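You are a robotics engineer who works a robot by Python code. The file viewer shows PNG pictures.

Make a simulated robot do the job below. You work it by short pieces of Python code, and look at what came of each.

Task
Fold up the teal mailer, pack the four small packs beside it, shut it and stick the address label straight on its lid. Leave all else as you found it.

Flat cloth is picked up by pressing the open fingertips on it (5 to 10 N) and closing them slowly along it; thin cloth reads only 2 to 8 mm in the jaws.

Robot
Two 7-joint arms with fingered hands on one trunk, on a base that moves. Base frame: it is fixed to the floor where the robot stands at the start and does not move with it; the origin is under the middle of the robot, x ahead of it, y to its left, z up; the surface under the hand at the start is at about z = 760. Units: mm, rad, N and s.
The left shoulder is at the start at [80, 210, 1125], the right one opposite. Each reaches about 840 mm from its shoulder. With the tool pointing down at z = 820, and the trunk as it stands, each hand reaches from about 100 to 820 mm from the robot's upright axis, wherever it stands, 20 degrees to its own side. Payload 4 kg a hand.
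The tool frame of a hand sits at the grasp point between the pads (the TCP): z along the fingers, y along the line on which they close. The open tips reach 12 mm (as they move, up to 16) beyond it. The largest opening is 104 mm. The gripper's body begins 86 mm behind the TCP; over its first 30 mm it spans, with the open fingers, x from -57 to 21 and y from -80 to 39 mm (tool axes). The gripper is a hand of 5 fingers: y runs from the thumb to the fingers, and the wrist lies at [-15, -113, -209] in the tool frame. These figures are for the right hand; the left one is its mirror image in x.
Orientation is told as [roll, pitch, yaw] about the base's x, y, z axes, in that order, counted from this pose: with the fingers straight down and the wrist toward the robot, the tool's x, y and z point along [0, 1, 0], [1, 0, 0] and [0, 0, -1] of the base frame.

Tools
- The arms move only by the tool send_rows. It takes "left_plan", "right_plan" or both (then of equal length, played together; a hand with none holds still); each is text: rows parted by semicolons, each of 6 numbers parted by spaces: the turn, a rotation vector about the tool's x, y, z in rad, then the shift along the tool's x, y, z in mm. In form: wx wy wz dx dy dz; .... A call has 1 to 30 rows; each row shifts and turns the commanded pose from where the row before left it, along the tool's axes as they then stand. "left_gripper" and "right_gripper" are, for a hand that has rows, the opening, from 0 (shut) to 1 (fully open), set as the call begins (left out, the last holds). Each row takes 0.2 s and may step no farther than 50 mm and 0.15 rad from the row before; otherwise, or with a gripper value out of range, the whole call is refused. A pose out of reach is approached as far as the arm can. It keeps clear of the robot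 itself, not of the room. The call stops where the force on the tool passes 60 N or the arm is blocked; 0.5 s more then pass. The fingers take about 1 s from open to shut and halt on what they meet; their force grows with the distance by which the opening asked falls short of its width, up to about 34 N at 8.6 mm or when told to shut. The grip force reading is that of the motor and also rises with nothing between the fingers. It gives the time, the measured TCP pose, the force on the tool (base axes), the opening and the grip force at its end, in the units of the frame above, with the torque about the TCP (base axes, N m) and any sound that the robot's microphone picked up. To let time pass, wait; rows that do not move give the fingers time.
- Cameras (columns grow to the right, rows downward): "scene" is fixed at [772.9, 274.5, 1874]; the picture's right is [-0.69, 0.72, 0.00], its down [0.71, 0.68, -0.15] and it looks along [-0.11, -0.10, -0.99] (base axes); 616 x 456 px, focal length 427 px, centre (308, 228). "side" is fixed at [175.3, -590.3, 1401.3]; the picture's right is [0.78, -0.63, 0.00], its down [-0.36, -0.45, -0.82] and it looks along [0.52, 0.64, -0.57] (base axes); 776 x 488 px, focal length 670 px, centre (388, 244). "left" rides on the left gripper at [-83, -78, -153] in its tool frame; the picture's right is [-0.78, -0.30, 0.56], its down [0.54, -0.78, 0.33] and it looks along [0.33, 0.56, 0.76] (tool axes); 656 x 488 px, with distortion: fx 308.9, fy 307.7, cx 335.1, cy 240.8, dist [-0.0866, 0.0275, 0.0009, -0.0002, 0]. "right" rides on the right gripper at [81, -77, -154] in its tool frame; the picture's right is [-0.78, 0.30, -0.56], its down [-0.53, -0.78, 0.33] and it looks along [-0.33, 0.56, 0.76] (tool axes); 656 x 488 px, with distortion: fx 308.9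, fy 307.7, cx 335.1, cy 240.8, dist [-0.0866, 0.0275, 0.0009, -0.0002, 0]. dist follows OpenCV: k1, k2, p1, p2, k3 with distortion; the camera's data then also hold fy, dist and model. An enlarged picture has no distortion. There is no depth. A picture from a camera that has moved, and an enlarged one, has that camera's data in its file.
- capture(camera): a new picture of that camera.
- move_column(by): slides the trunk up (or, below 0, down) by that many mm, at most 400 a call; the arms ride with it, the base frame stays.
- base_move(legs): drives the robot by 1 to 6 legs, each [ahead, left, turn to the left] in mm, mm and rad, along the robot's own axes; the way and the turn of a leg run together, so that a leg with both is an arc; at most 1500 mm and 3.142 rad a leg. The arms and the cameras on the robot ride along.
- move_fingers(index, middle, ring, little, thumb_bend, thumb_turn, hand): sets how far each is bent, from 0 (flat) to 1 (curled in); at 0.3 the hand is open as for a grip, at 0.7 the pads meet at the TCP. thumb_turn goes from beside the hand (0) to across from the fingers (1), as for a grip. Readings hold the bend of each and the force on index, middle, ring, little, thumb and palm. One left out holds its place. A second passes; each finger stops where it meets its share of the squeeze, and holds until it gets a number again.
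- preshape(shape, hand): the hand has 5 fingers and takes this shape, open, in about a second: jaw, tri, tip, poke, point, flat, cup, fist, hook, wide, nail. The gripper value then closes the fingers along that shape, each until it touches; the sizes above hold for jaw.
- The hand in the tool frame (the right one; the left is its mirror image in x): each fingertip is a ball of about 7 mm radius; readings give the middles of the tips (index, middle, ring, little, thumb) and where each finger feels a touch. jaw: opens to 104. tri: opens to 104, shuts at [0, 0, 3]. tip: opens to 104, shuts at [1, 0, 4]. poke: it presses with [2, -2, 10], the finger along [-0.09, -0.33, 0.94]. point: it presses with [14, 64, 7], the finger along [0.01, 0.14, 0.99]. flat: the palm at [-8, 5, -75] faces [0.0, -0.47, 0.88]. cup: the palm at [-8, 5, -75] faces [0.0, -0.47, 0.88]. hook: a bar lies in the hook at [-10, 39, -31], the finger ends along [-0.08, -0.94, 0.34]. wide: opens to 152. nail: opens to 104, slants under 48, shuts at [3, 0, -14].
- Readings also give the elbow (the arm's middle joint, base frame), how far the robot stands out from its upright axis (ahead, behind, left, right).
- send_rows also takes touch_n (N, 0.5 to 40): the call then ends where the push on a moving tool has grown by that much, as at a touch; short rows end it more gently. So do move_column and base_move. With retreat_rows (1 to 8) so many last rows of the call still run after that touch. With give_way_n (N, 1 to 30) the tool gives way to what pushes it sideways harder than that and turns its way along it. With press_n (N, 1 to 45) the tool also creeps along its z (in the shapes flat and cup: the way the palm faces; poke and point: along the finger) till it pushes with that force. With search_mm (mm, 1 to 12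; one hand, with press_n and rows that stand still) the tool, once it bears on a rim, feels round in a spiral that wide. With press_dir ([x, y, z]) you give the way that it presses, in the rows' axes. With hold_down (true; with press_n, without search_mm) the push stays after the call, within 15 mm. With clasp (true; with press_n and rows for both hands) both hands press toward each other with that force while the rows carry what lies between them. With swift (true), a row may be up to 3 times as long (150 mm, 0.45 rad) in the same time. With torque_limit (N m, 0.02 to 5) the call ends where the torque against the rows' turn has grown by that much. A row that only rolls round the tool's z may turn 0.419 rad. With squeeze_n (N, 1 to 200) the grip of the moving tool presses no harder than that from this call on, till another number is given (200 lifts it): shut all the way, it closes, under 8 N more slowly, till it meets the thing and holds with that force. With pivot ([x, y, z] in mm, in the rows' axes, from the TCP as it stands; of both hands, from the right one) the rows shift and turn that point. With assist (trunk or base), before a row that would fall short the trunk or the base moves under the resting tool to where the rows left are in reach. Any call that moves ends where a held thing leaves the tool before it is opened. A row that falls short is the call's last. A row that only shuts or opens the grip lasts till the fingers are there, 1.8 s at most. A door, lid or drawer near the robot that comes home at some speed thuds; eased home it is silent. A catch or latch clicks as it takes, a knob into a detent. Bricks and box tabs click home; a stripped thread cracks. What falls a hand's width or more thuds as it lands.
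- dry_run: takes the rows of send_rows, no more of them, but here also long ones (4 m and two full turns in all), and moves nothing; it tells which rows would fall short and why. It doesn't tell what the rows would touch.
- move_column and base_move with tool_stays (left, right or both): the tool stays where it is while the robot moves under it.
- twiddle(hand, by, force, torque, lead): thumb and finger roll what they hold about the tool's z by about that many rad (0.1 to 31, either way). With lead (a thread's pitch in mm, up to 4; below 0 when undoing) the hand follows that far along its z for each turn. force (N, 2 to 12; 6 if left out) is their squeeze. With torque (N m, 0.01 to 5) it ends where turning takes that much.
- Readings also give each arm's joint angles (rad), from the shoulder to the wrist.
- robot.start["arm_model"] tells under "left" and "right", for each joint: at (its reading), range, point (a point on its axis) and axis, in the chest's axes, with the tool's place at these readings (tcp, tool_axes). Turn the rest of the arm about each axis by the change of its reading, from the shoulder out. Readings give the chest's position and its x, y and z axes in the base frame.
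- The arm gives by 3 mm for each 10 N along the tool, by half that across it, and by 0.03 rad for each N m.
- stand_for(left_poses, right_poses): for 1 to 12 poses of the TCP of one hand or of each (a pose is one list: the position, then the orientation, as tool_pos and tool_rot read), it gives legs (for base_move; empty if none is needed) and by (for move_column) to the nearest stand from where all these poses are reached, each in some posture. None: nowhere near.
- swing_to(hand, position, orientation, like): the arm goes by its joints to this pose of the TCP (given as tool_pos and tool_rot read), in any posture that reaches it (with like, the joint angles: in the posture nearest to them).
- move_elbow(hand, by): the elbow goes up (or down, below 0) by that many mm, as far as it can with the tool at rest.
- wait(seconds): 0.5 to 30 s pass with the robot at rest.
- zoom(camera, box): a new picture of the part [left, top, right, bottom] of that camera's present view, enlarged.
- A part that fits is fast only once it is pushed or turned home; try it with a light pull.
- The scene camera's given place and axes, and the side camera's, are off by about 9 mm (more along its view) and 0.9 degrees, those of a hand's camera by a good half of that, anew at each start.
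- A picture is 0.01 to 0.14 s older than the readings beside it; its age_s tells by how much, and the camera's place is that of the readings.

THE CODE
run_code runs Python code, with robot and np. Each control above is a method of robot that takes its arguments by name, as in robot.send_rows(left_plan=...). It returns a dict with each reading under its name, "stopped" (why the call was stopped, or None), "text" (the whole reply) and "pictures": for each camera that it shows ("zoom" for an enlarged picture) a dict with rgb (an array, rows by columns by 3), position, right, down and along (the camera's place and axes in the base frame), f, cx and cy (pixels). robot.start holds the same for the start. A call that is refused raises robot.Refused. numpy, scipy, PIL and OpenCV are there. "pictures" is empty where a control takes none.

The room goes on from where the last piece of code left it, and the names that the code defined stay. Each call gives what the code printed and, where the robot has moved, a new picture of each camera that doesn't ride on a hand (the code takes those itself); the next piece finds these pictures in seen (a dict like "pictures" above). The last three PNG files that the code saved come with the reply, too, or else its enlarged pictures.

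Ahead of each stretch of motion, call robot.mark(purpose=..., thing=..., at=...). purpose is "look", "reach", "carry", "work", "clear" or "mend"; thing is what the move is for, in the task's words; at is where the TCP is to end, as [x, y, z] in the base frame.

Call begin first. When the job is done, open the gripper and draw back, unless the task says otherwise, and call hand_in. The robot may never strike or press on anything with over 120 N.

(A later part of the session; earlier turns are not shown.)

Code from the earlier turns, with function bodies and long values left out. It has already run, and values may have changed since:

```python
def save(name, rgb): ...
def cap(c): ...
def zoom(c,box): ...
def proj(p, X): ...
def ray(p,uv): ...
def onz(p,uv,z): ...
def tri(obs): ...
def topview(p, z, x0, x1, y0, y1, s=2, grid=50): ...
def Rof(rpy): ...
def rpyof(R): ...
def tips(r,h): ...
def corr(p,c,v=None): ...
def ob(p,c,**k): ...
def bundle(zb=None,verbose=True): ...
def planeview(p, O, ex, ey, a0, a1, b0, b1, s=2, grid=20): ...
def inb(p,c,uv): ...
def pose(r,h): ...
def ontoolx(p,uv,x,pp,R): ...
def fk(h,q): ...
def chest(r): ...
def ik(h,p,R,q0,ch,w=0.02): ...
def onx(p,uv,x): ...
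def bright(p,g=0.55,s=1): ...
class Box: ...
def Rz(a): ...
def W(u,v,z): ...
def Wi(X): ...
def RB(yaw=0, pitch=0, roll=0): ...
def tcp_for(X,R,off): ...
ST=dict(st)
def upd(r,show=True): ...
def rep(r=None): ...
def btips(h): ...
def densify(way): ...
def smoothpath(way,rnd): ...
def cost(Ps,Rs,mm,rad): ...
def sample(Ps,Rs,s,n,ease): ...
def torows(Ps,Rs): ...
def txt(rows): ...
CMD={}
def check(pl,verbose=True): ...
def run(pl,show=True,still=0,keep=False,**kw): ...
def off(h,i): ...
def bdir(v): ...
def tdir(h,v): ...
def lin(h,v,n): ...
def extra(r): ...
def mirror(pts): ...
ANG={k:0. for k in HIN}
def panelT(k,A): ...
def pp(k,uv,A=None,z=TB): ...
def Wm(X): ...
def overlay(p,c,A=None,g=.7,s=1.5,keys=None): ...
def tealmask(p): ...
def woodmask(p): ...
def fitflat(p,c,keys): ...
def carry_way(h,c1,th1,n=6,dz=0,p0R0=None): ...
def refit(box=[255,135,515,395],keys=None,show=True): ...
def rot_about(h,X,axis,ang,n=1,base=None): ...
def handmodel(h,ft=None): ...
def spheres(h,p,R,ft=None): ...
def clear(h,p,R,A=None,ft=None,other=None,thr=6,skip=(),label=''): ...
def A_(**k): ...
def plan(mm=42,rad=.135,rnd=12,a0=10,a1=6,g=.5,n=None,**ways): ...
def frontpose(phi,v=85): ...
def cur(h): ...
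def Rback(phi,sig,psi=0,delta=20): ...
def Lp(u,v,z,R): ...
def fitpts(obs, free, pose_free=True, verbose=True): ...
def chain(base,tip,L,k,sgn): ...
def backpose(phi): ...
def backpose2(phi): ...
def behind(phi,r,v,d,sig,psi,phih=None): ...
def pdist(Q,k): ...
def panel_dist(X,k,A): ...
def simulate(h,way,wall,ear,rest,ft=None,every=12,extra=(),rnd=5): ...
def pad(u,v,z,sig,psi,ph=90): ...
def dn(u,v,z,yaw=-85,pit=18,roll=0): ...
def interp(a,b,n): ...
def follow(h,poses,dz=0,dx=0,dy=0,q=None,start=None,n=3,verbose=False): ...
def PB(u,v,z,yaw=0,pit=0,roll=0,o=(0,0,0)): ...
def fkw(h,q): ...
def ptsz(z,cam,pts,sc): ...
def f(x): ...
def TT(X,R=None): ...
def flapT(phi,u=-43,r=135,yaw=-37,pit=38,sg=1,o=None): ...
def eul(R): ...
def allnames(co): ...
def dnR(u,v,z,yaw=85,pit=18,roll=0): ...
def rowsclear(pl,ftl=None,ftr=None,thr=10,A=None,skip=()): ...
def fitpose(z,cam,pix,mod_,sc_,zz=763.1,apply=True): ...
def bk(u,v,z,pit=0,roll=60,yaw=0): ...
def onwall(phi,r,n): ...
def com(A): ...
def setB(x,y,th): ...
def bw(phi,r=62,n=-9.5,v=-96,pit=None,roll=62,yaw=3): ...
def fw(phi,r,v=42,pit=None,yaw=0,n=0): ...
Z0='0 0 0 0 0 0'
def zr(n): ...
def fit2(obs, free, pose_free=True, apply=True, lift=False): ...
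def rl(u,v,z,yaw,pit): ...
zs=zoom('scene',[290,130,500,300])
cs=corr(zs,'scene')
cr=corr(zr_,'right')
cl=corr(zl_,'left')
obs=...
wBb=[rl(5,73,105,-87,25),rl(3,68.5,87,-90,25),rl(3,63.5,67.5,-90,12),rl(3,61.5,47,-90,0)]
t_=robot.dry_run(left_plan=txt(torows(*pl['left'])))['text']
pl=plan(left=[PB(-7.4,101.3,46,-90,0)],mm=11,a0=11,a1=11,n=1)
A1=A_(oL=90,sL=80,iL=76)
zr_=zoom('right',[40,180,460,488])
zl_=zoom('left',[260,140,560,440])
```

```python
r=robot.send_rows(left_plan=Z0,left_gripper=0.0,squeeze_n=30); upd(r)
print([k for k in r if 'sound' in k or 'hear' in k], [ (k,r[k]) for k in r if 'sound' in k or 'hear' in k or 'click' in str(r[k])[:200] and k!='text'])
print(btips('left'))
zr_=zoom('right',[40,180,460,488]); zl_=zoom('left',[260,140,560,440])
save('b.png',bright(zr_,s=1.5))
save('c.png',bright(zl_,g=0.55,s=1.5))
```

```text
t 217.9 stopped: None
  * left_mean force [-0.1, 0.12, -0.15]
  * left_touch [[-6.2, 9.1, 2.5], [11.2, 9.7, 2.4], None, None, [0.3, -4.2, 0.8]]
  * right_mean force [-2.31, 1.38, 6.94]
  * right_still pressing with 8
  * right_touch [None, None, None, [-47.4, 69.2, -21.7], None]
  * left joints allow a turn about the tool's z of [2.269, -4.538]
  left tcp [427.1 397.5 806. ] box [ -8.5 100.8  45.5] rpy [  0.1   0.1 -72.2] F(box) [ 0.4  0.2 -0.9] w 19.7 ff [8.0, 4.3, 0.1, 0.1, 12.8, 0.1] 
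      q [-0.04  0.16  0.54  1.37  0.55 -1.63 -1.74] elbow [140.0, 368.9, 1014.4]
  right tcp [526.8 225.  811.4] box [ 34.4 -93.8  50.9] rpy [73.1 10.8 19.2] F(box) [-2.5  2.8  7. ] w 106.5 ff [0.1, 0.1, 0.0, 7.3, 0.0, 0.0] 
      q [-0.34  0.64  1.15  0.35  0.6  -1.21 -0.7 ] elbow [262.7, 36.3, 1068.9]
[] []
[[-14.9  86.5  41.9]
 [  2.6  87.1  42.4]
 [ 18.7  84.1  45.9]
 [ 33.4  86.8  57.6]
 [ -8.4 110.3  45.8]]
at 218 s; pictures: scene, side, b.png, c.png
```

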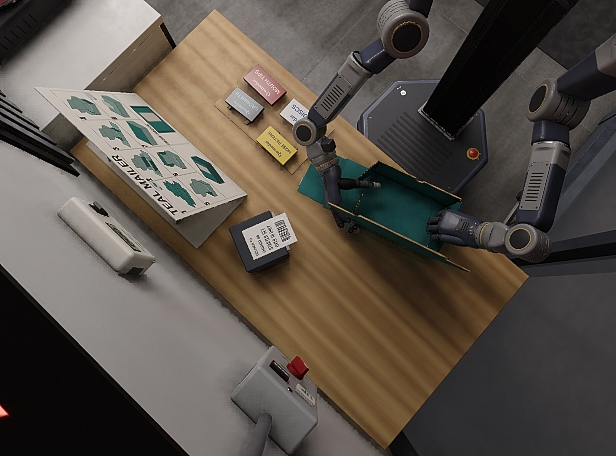

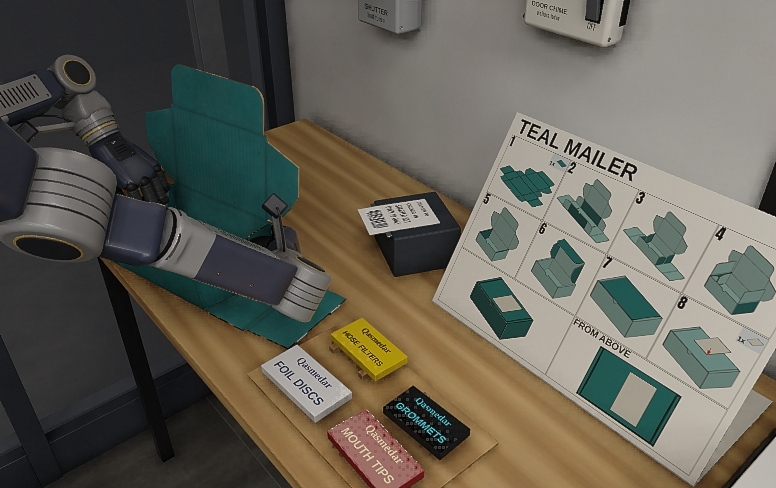

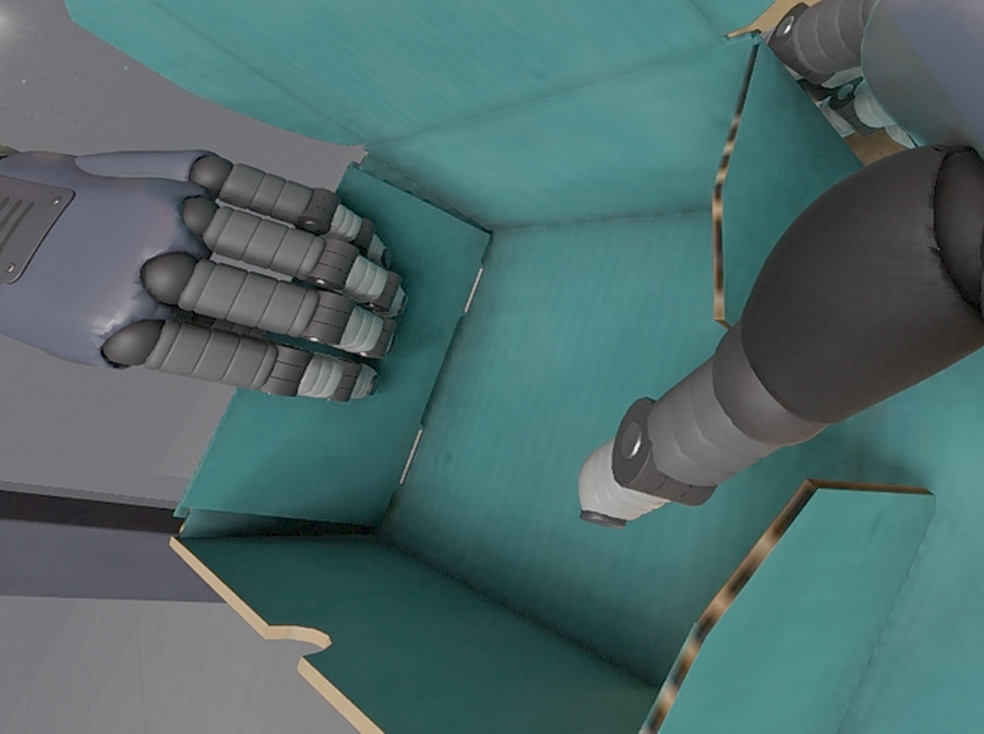

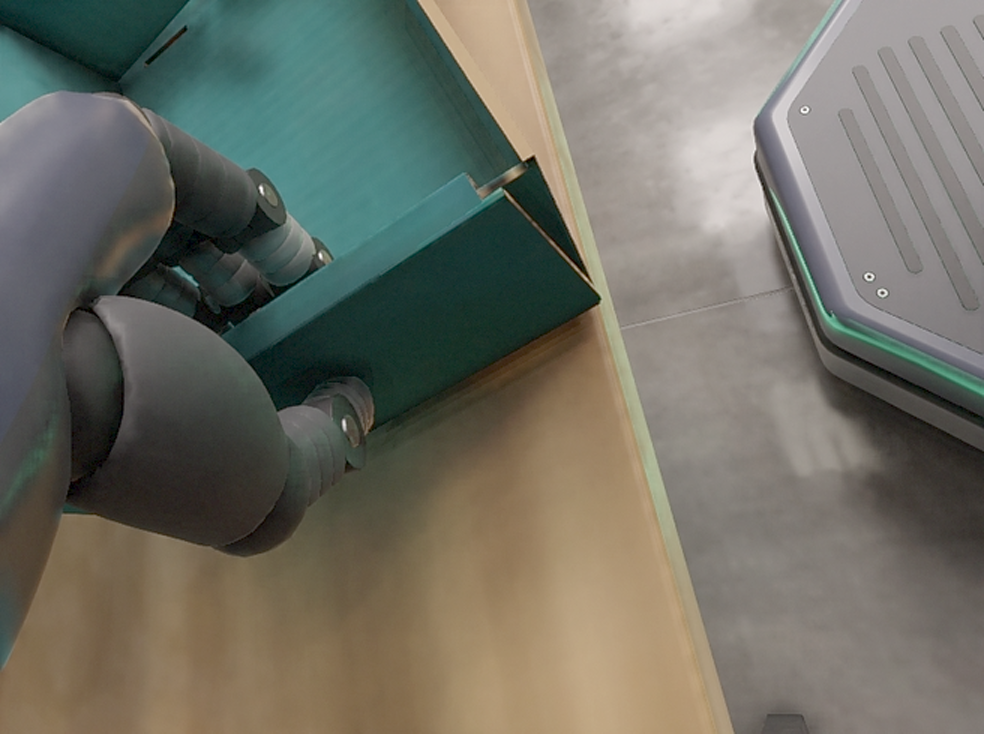

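```python
r=robot.send_rows(left_plan=zr(6),press_n=10); upd(r)
print([l for l in r['text'].split('\n') if 'sound' in l or 'click' in l or 'heard' in l])
print(btips('left'))
zr_=zoom('right',[120,220,320,430]); zl_=zoom('left',[260,140,560,440])
save('b.png',bright(zr_,s=1.5))
save('c.png',bright(zl_,g=0.55,s=1.5))
```

```text
t 219.6 stopped: None
  * left_mean force [-1.14, 1.07, 8.43]
  * left_touch [[-7.3, 7.8, 3.9], [11.3, 7.1, 3.0], [27.5, 8.0, -0.5], [42.5, 6.8, -12.0], [0.0, -4.9, 1.2]]
  * right_mean force [-1.3, 1.38, 6.94]
  * right_still pressing with 8
  * right_touch [None, None, None, [-46.5, 68.5, -22.5], None]
  * left joints allow a turn about the tool's z of [1.92, -4.538]
  left tcp [427.1 398.3 803.5] box [ -8.2 101.5  43. ] rpy [  0.1  -0.1 -72.5] F(box) [-0.3  1.6 10.5] w 13.3 ff [13.8, 7.4, 1.5, 1.6, 25.7, 0.1] 
      q [-0.04  0.16  0.53  1.36  0.55 -1.61 -1.76] elbow [140.0, 368.9, 1014.4]
  right tcp [527.4 225.2 810.5] box [ 35.  -93.8  50. ] rpy [73.  10.4 19.3] F(box) [-2.   1.   7.7] w 107.4 ff [0.0, 0.0, 0.0, 7.9, 0.0, 0.1] 
      q [-0.33  0.64  1.15  0.34  0.6  -1.2  -0.71] elbow [266.8, 31.9, 1068.1]
[]
[[-15.6  89.4  40.8]
 [  3.2  88.6  39.8]
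 [ 18.9  88.9  44.4]
 [ 33.6  90.6  56.3]
 [ -8.5 110.   41.8]]
at 220 s; pictures: scene, side, b.png, c.png
```

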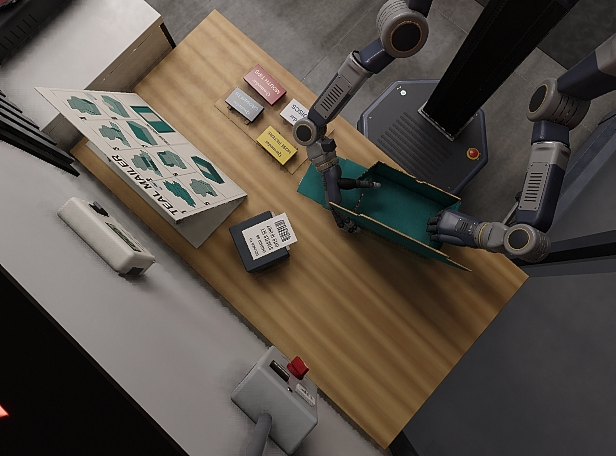

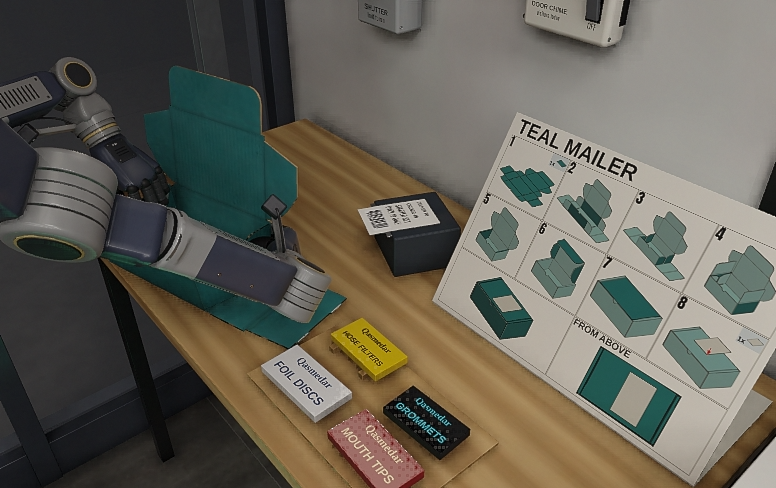

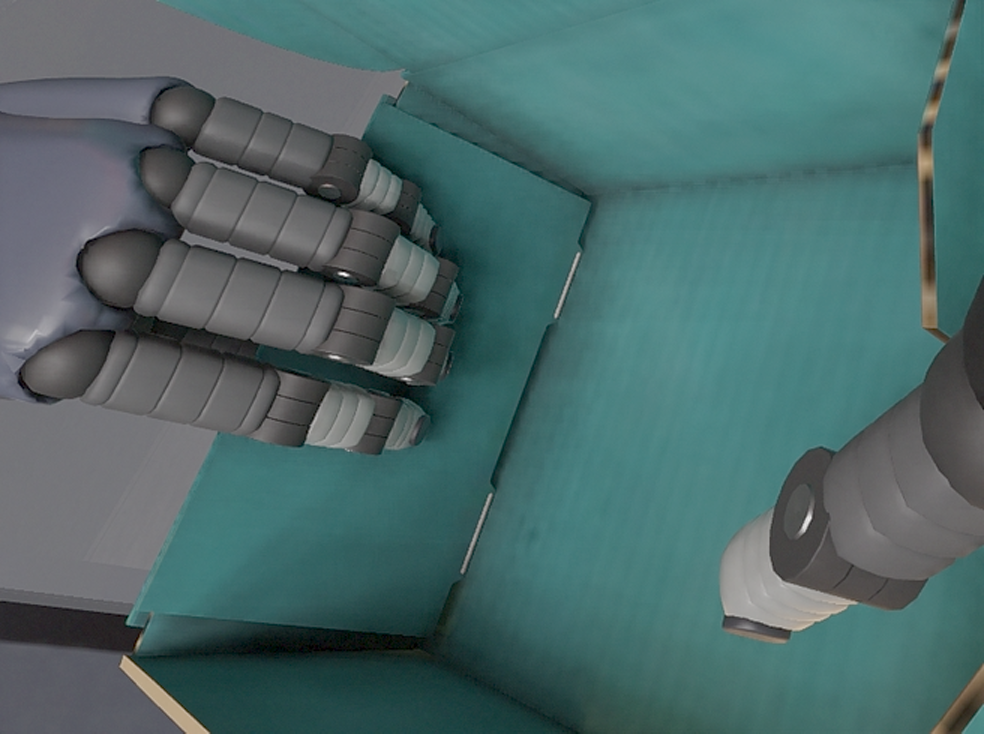

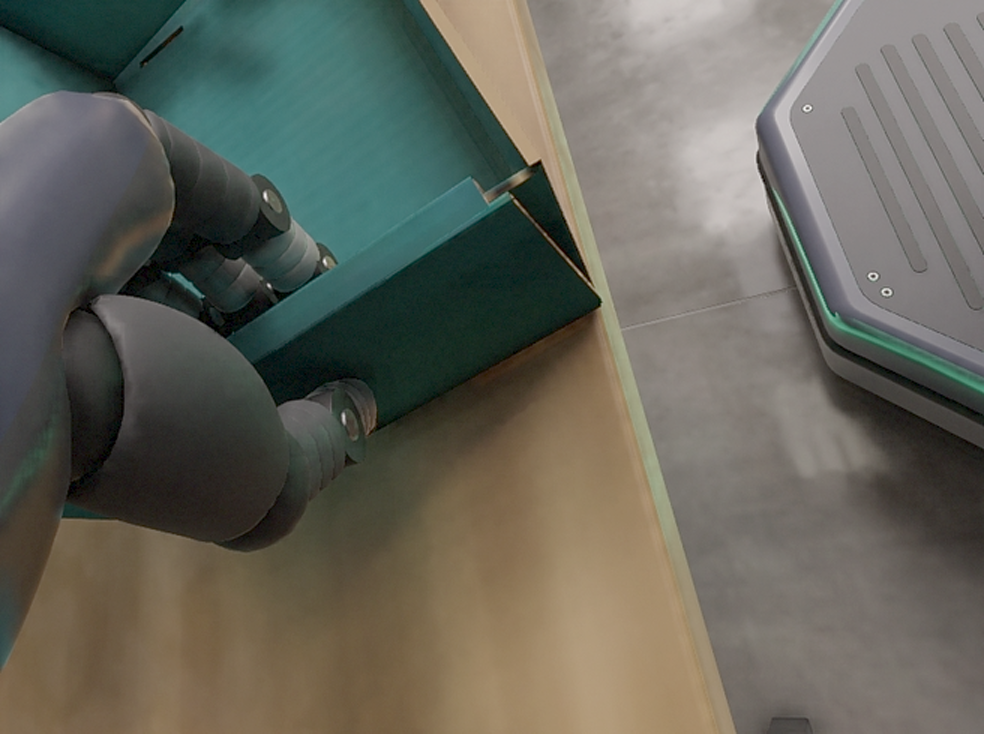

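```python
zs=zoom('scene',[290,130,500,300]); zl2=zoom('left',[380,190,500,300])
save('a.png',bright(zs,s=1.8)); save('c.png',bright(zl2,g=0.55,s=1.5))
zr2=zoom('right',[190,260,290,410]); save('b.png',bright(zr2,g=0.55,s=1.5))
```

```text
at 220 s; pictures: a.png, c.png, b.png
```

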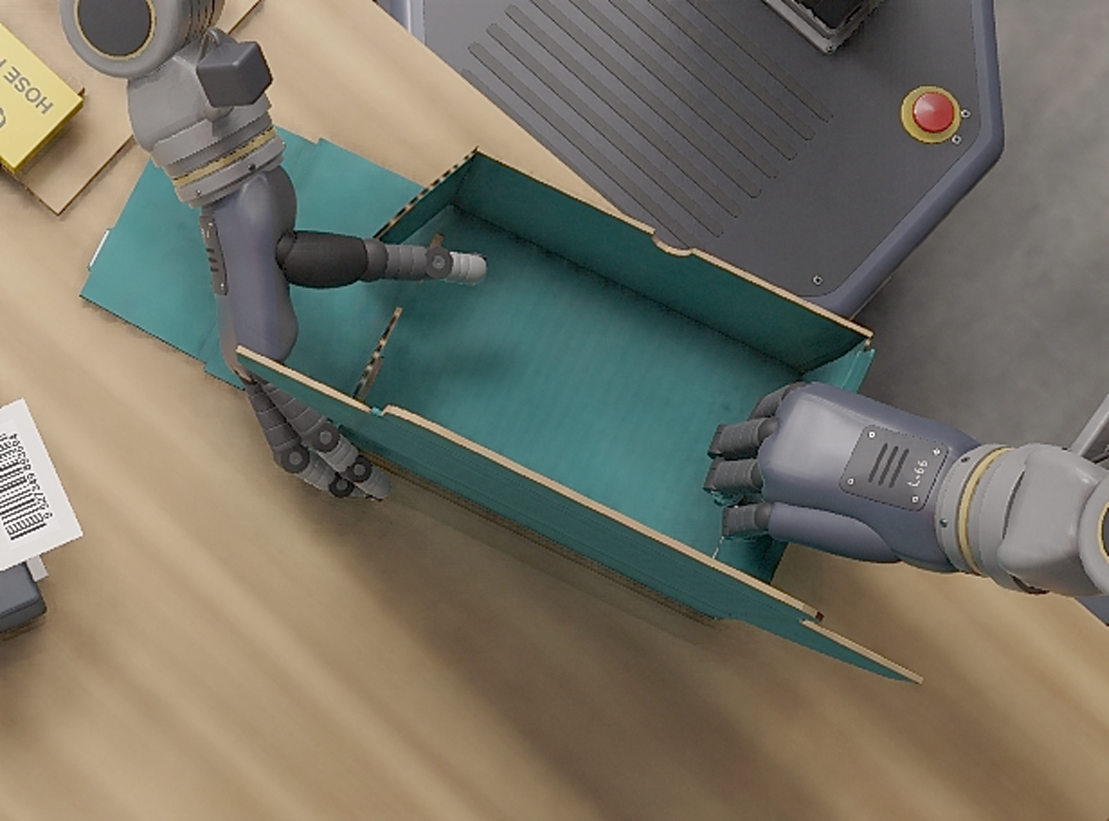

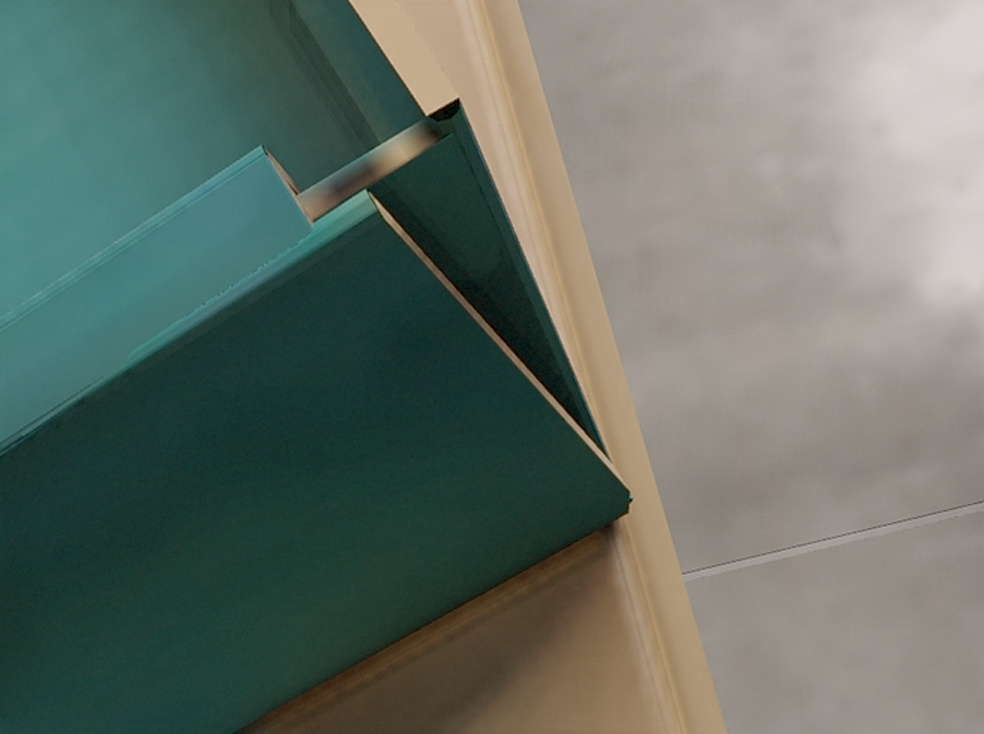

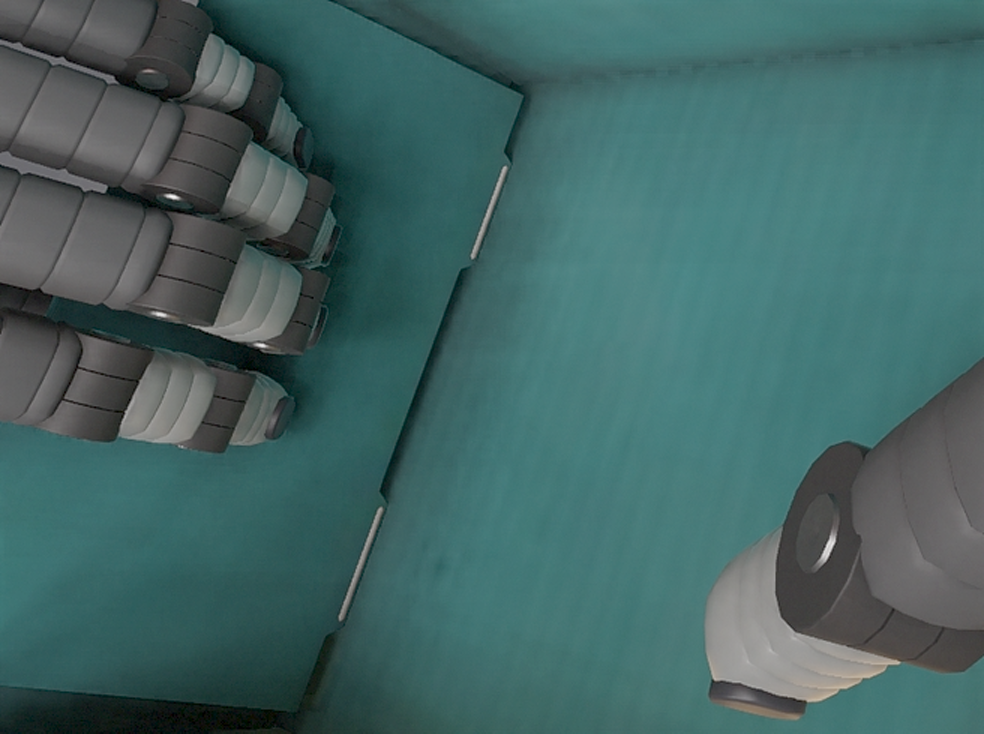

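```python
cs=corr(zs,'scene'); cr=corr(zr_,'right'); cr2=corr(zr2,'right'); cl=corr(zl_,'left'); cl2=corr(zl2,'left')
obs=[(cs,(79,295),1.8,'iR',(65.4,-268),2.7),(cs,(321,139),1.8,'oR',(-73,-188),2.7),(cs,(476,151),1.8,'front',(-146.3,-110),1.3),(cs,(871,334),1.8,'front',(-146.3,110),1.3),
(cs,(921,680),1.8,'dL',(256,168),1.3),(cs,(238,350),1.8,'dR',(256,-168),1.3),(cs,(873,350),1.8,'oL',(-73,188),0),
(cr,(124,660),1.5,'front',(-146.3,110),1.3),(cr,(128,625),1.5,'iL',(-68.5,194.5),0),(cr,(386,98),1.5,'iL',(68.5,194.5),0),(cr,(406,72),1.5,'back',(146,110),2.7),
(cr2,(524,96),1.5,'iL',(65.4,268),0),(cr2,(298,711),1.5,'iL',(-65.4,268),0),
(cl2,(443,106),1.5,'front',(-146.3,110),1.3),(cl2,(369,193),1.5,'oL',(-73,188),1.3),(cl2,(262,147),1.5,'iL',(-68.5,194.5),0),(cl2,(629,500),1.5,'oL',(-73,112.5),0),
(cl,(181,28),1.5,'base',(22.5,-106.6),2.7),(cl,(143,66),1.5,'base',(52.5,-106.6),2.7)]
ANG.update(oL=90,sL=70,iL=108,back=85)
fit2(obs,['front','back','oL','sL','iL','lid'])
print(pp('iL',[(0,194.5),(0,268),(0,271)],z=1.35).round(1),pp('efL',[(-142,154)],z=1.35).round(1),pp('ebL',[(142,154)],z=1.35).round(1))
print(btips('left'),btips('right'))
save('b.png',overlay(zr2,'right',s=1.5)); save('c.png',overlay(zl2,'left',s=1.5))
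```

```text
pose [467.3 292.8  17.5] {'front': np.float64(84.1), 'back': np.float64(81.2), 'oL': np.float64(89.9), 'sL': np.float64(62.3), 'iL': np.float64(111.7), 'lid': np.float64(3.3)} res [0.6 1.3 1.6 0.3 1.8 2.2 1.4 0.4 4.8 2.3 0.7 0.3 0.4 0.6 0.4 1.3 1.6 1.8 1.4]
[[  0.  106.9  79.9]
 [  0.   99.    6.8]
 [  0.   98.6   3.8]] [[-34.9 109.3  76. ]] [[ 38.9 111.8  77.8]]
[[-14.  100.6  40.8]
 [  4.8  99.8  39.8]
 [ 20.6 100.1  44.4]
 [ 35.3 101.8  56.3]
 [ -6.9 121.2  41.8]] [[  96.2  -77.6   44.4]
 [  94.6  -81.5   27. ]
 [  94.   -89.5   13.4]
 [  94.  -115.2    5.3]
 [ -23.   -83.3   60.7]]
at 220 s; pictures: b.png, c.png
```

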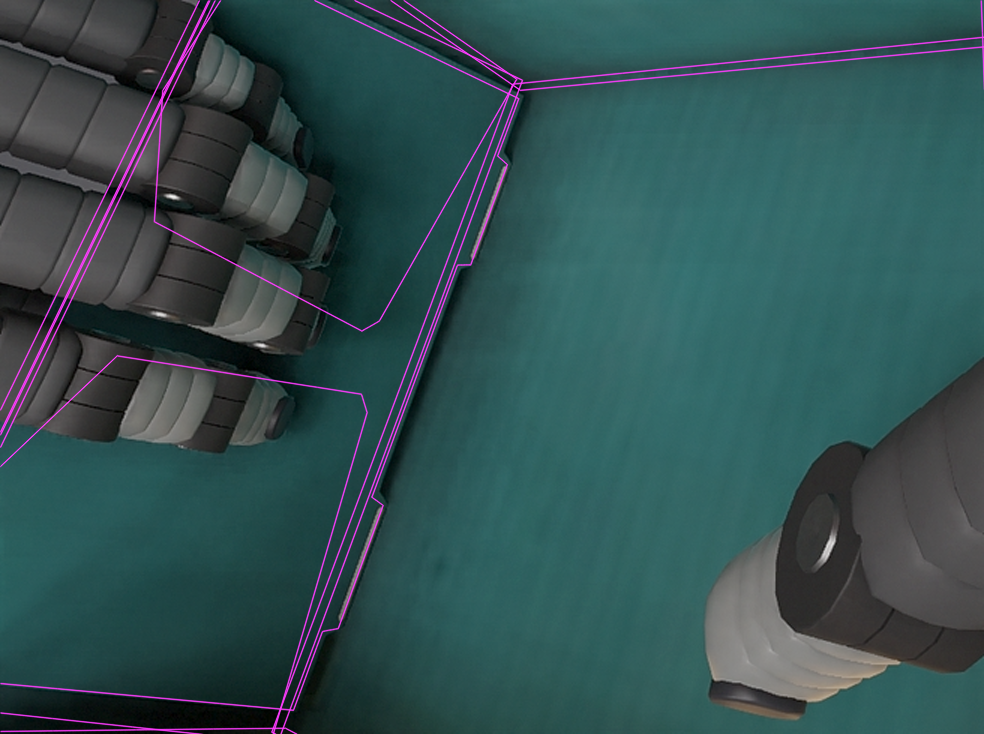

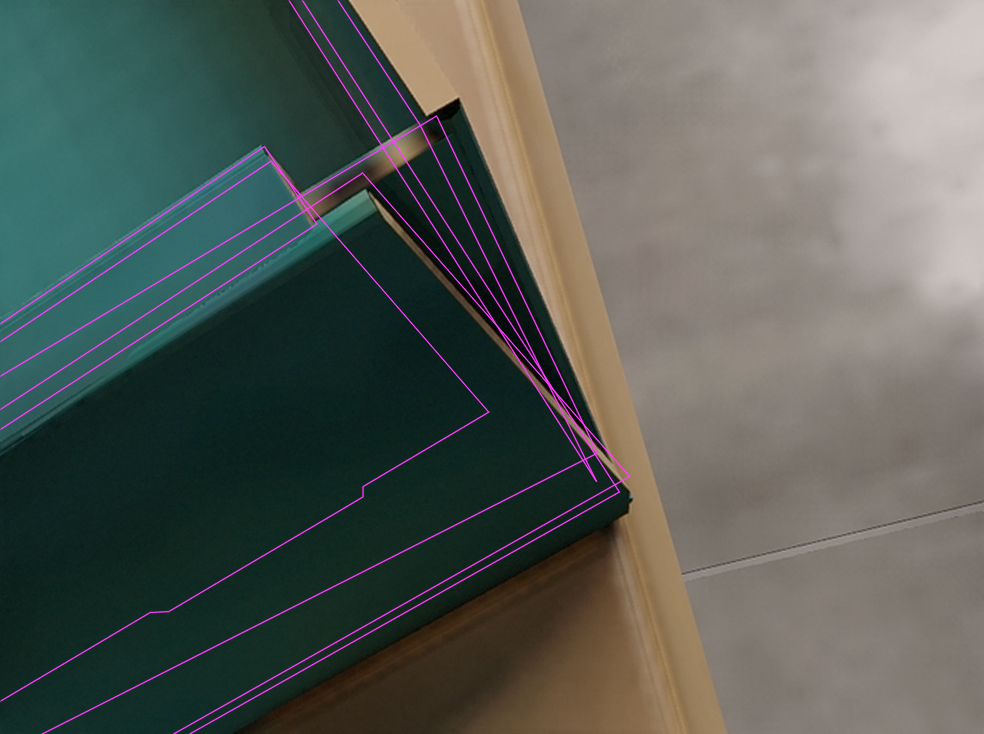

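```python
ANG.update(iL=117,sL=62)
pc=Wi(pose(ST,'left')[0]); print(pc, Wi(cur('left')[0]))
ftP=ST['left_fingertips']
for z_,ro in ((28,28),(22,28),(18,28),(24,33)):
    clear('left',*PB(pc[0]+2,pc[1],z_,-90,0,ro),ft=ftP,thr=8,skip=('efL','ebL'),other=cur('right'),label='%d %d'%(z_,ro))
X_,r_,N_=spheres('left',np.zeros(3),np.eye(3),ftP)
print([(x.round().tolist(),rr) for x,rr,n in zip(X_,r_,N_) if n in('palm','thenar')][:14])
w=[PB(pc[0]+1,pc[1],36,-90,0,14),PB(pc[0]+2,pc[1],28,-90,0,29)]
pl=plan(left=w,mm=6,rad=0.08); check(pl)
```

```text
[ -6.59 112.67  43.05] [ -6.53 112.43  39.9 ]
28 28 hands 138 (middle-thumb_tip) {'index/oL': 8, 'index_tip/oL': 3, 'middle_tip/oL': 4, 'ringf_tip/oL': 4, 'little/oL': 6, 'little_tip/oL': 2, 'thumb/oL': 2, 'thumb_tip/oL': -1, 'palm/sL': 4, 'little/sL': 6, 'palm/iL': 4, 'index/iL': 1, 'index_tip/iL': -3, 'middle/iL': 2, 'middle_tip/iL': -2, 'ringf/iL': 3, 'ringf_tip/iL': -3, 'little/iL': 0, 'little_tip/iL': -4, 'thumb_tip/iL': 6}
22 28 hands 138 (middle-thumb_tip) {'index_tip/base': 6, 'palm/oL': 4, 'index/oL': 8, 'index_tip/oL': 3, 'middle_tip/oL': 4, 'ringf_tip/oL': 4, 'little/oL': 6, 'little_tip/oL': 2, 'thumb/oL': 2, 'thumb_tip/oL': -1, 'palm/sL': -2, 'palm/iL': -2, 'index/iL': 1, 'index_tip/iL': -4, 'middle/iL': 2, 'middle_tip/iL': -3, 'ringf/iL': 3, 'ringf_tip/iL': -3, 'little/iL': 0, 'little_tip/iL': -4, 'thumb_tip/iL': 6}
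18 28 hands 138 (middle-thumb_tip) {'index/base': 7, 'index_tip/base': 2, 'palm/oL': 0, 'index/oL': 8, 'index_tip/oL': 3, 'middle_tip/oL': 4, 'ringf_tip/oL': 4, 'little/oL': 6, 'little_tip/oL': 2, 'thumb/oL': 2, 'thumb_tip/oL': -1, 'palm/sL': -5, 'palm/iL': -5, 'index/iL': 1, 'index_tip/iL': -4, 'middle/iL': 2, 'middle_tip/iL': -3, 'ringf/iL': 2, 'ringf_tip/iL': -3, 'little/iL': -1, 'little_tip/iL': -4, 'thumb_tip/iL': 6, 'index_tip/table': 5}
24 33 hands 137 (middle-thumb_tip) {'palm/oL': 2, 'index/oL': 8, 'index_tip/oL': 3, 'middle_tip/oL': 4, 'ringf_tip/oL': 4, 'little/oL': 6, 'little_tip/oL': 2, 'thumb/oL': 2, 'thumb_tip/oL': -1, 'palm/sL': -3, 'little/sL': 7, 'palm/iL': -3, 'index/iL': 1, 'index_tip/iL': -4, 'middle/iL': 2, 'middle_tip/iL': -3, 'ringf/iL': 3, 'ringf_tip/iL': -3, 'little/iL': 0, 'little_tip/iL': -4, 'thumb_tip/iL': 6}
[([-2.0, 12.0, -88.0], np.float64(20.0)), ([18.0, 12.0, -90.0], np.float64(20.0)), ([38.0, 6.0, -92.0], np.float64(19.0)), ([0.0, -22.0, -106.0], np.float64(22.0)), ([35.0, -22.0, -108.0], np.float64(22.0)), ([0.0, -38.0, -78.0], np.float64(18.0))]
left 8 rows; max err 0.0 0.0 elbow ymax 377.0 wrist ymax 511.0 elbow zmin 1014.0 q end [-0.09 -0.19  0.44  1.53  0.88 -1.05 -2.1 ]
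every row is in reach
left fingertips at the last pose, as now bent (base frame): [[428.0, 386.0, 781.0], [443.0, 390.0, 790.0], [454.0, 393.0, 801.0], [461.0, 397.0, 819.0], [426.0, 408.0, 786.0]]
at 220 s; pictures: scene, side
```

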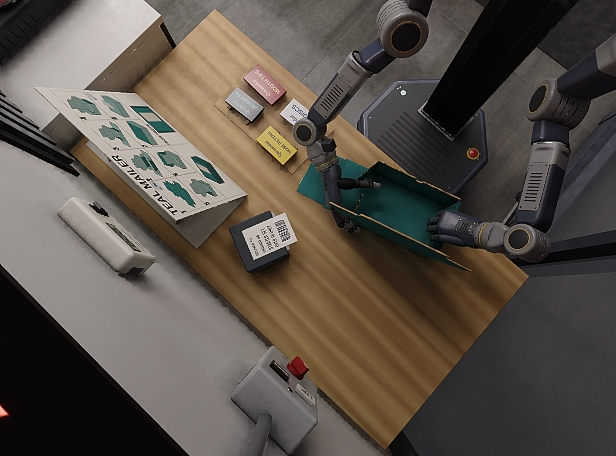

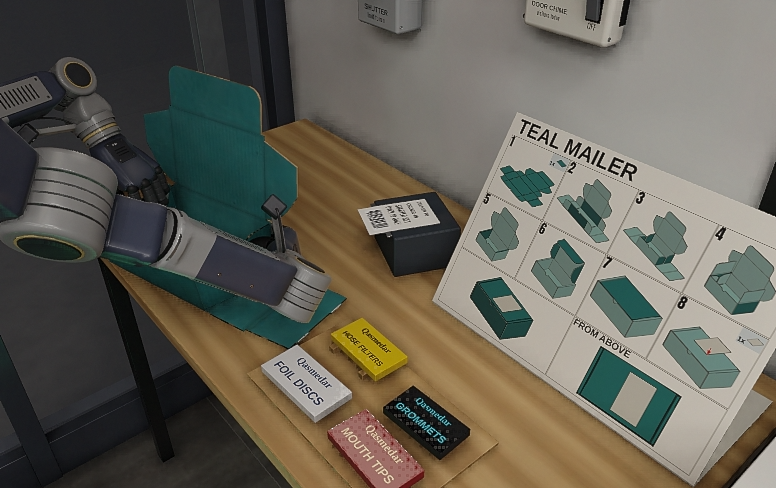

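```python
w=[PB(pc[0]+1,pc[1],36,-90,0,16),PB(pc[0]+2,pc[1],30,-90,0,32)]
pl=plan(left=w,mm=6,rad=0.08)
def heard(r): 
    h_=[l for l in r['text'].split('\n') if any(s in l for s in ('sound','click','heard','thud','crack'))]
    if h_: print('HEARD',h_)
rows='; '.join([Z0,Z0,txt(torows(*pl['left']))])
r=robot.send_rows(left_plan=rows,squeeze_n=7); CMD.clear(); upd(r); heard(r)
if r['stopped'] is None:
    R_=pose(ST,'left')[1]
    r=robot.send_rows(left_plan=zr(8),press_n=16,press_dir=[float(x) for x in R_.T@np.array([0,0,-1.])]); upd(r); heard(r)
print(btips('left'))
zr2=zoom('right',[150,230,290,420]); save('b.png',bright(zr2,g=0.55,s=1.5))
save('c.png',bright(cap('left'),g=0.55,s=1.5))
```

```text
t 222.3 stopped: None
  * left_touch [[-7.2, 7.9, 3.8], [11.6, 6.9, 2.9], None, None, [0.9, -7.2, 1.9]]
  * right_still pressing with 8
  * right_touch [None, None, None, [-47.1, 69.1, -21.8], None]
  * left joints allow a turn about the tool's z of [1.92, -1.047]
  left tcp [428.1 396.8 791.8] box [ -6.1 110.9  31.3] rpy [ 31.8   0.2 -72.5] F(box) [-1.  -1.2  6.3] w 13.2 ff [3.7, 2.0, 0.1, 0.0, 4.0, 0.0] 
      q [-0.11 -0.24  0.42  1.56  0.92 -0.98 -2.13] elbow [19.6, 384.7, 1025.7]
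  right tcp [527.3 225.3 810.9] box [ 36.9 -82.5  50.4] rpy [73.  10.4 19.3] F(box) [-1.5  2.3  8.3] w 107.4 ff [0.1, 0.0, 0.0, 8.7, 0.0, 0.0] 
      q [-0.33  0.64  1.15  0.34  0.6  -1.2  -0.71] elbow [266.8, 31.9, 1068.1]
t 224.4 stopped: None
  * left_mean force [0.12, -2.43, 8.37]
  * left_touch [[-8.3, 11.0, 7.2], [11.1, 6.9, 2.9], [26.9, 6.2, 0.3], None, [0.4, -7.8, 3.4]]
  * right_mean force [-1.57, 1.36, 8.37]
  * right_still pressing with 8
  * right_touch [None, None, None, [-47.8, 68.9, -21.0], None]
  * left joints allow a turn about the tool's z of [1.92, -1.047]
  left tcp [429.4 396.4 778.7] box [ -5.  110.2  18.2] rpy [ 32.2  -0.2 -72.6] F(box) [-0.4 -2.8 10.2] w 13.3 ff [6.6, 2.5, 0.5, 0.0, 4.7, 0.1] 
      q [-0.11 -0.23  0.42  1.51  0.95 -0.96 -2.18] elbow [21.6, 382.8, 1024.3]
  right tcp [527.3 225.2 810.9] box [ 36.9 -82.6  50.4] rpy [73.1 10.4 19.3] F(box) [0.3 1.9 8.1] w 107.8 ff [0.0, 0.1, 0.1, 8.2, 0.1, 0.0] 
      q [-0.32  0.65  1.15  0.34  0.6  -1.2  -0.71] elbow [266.3, 34.0, 1072.1]
[[ -7.4  96.9  11.1]
 [  5.5  96.6  22.3]
 [ 18.7  97.8  32.8]
 [ 24.   98.8  51. ]
 [ -2.4 123.8  16.1]]
at 224 s; pictures: scene, side, b.png, c.png
```

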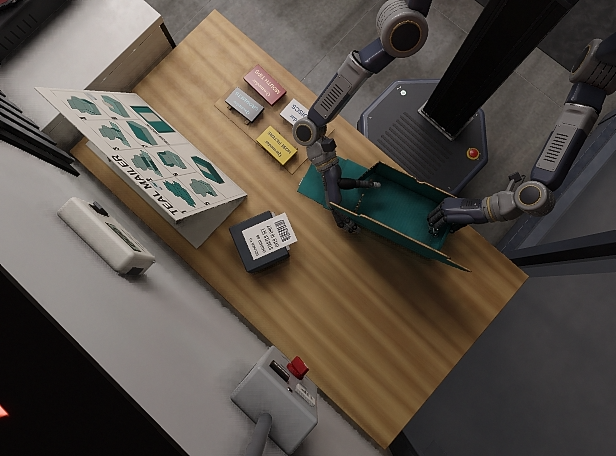

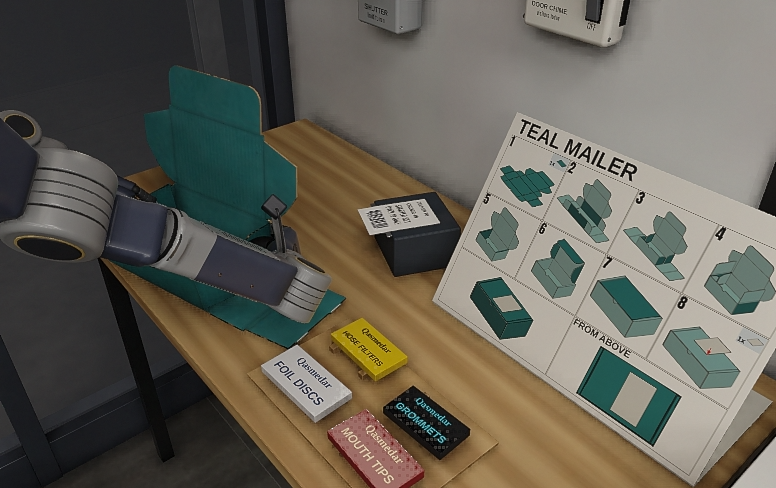

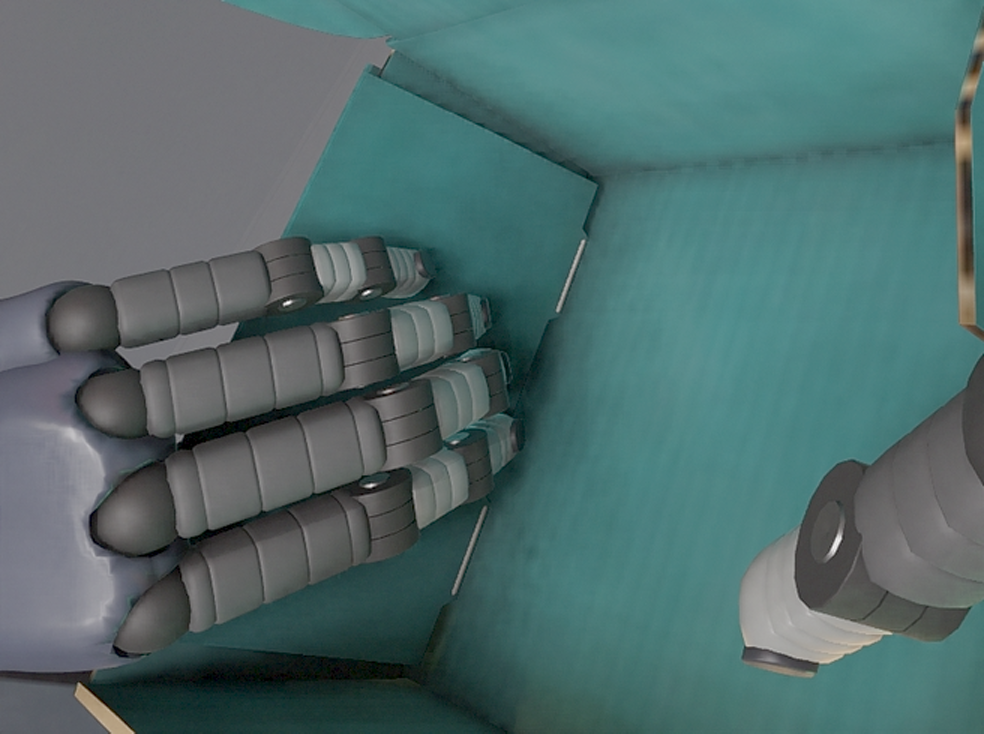

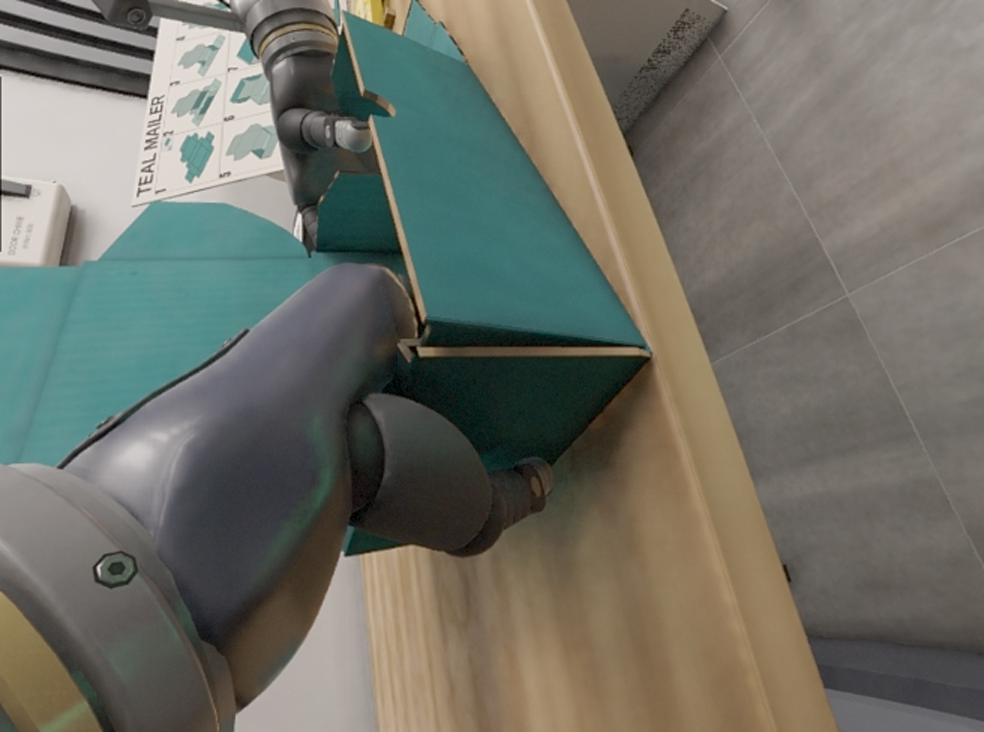

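```python
z_=zoom('left',[215,170,335,270]); save('a.png',bright(z_,g=0.5,s=1.5))
z2_=zoom('right',[120,330,240,430]); save('b.png',bright(z2_,g=0.5,s=1.5))
z3_=zoom('scene',[410,185,480,255]); save('c.png',bright(z3_,g=0.6,s=1.5))
```

```text
at 224 s; pictures: a.png, b.png, c.png
```

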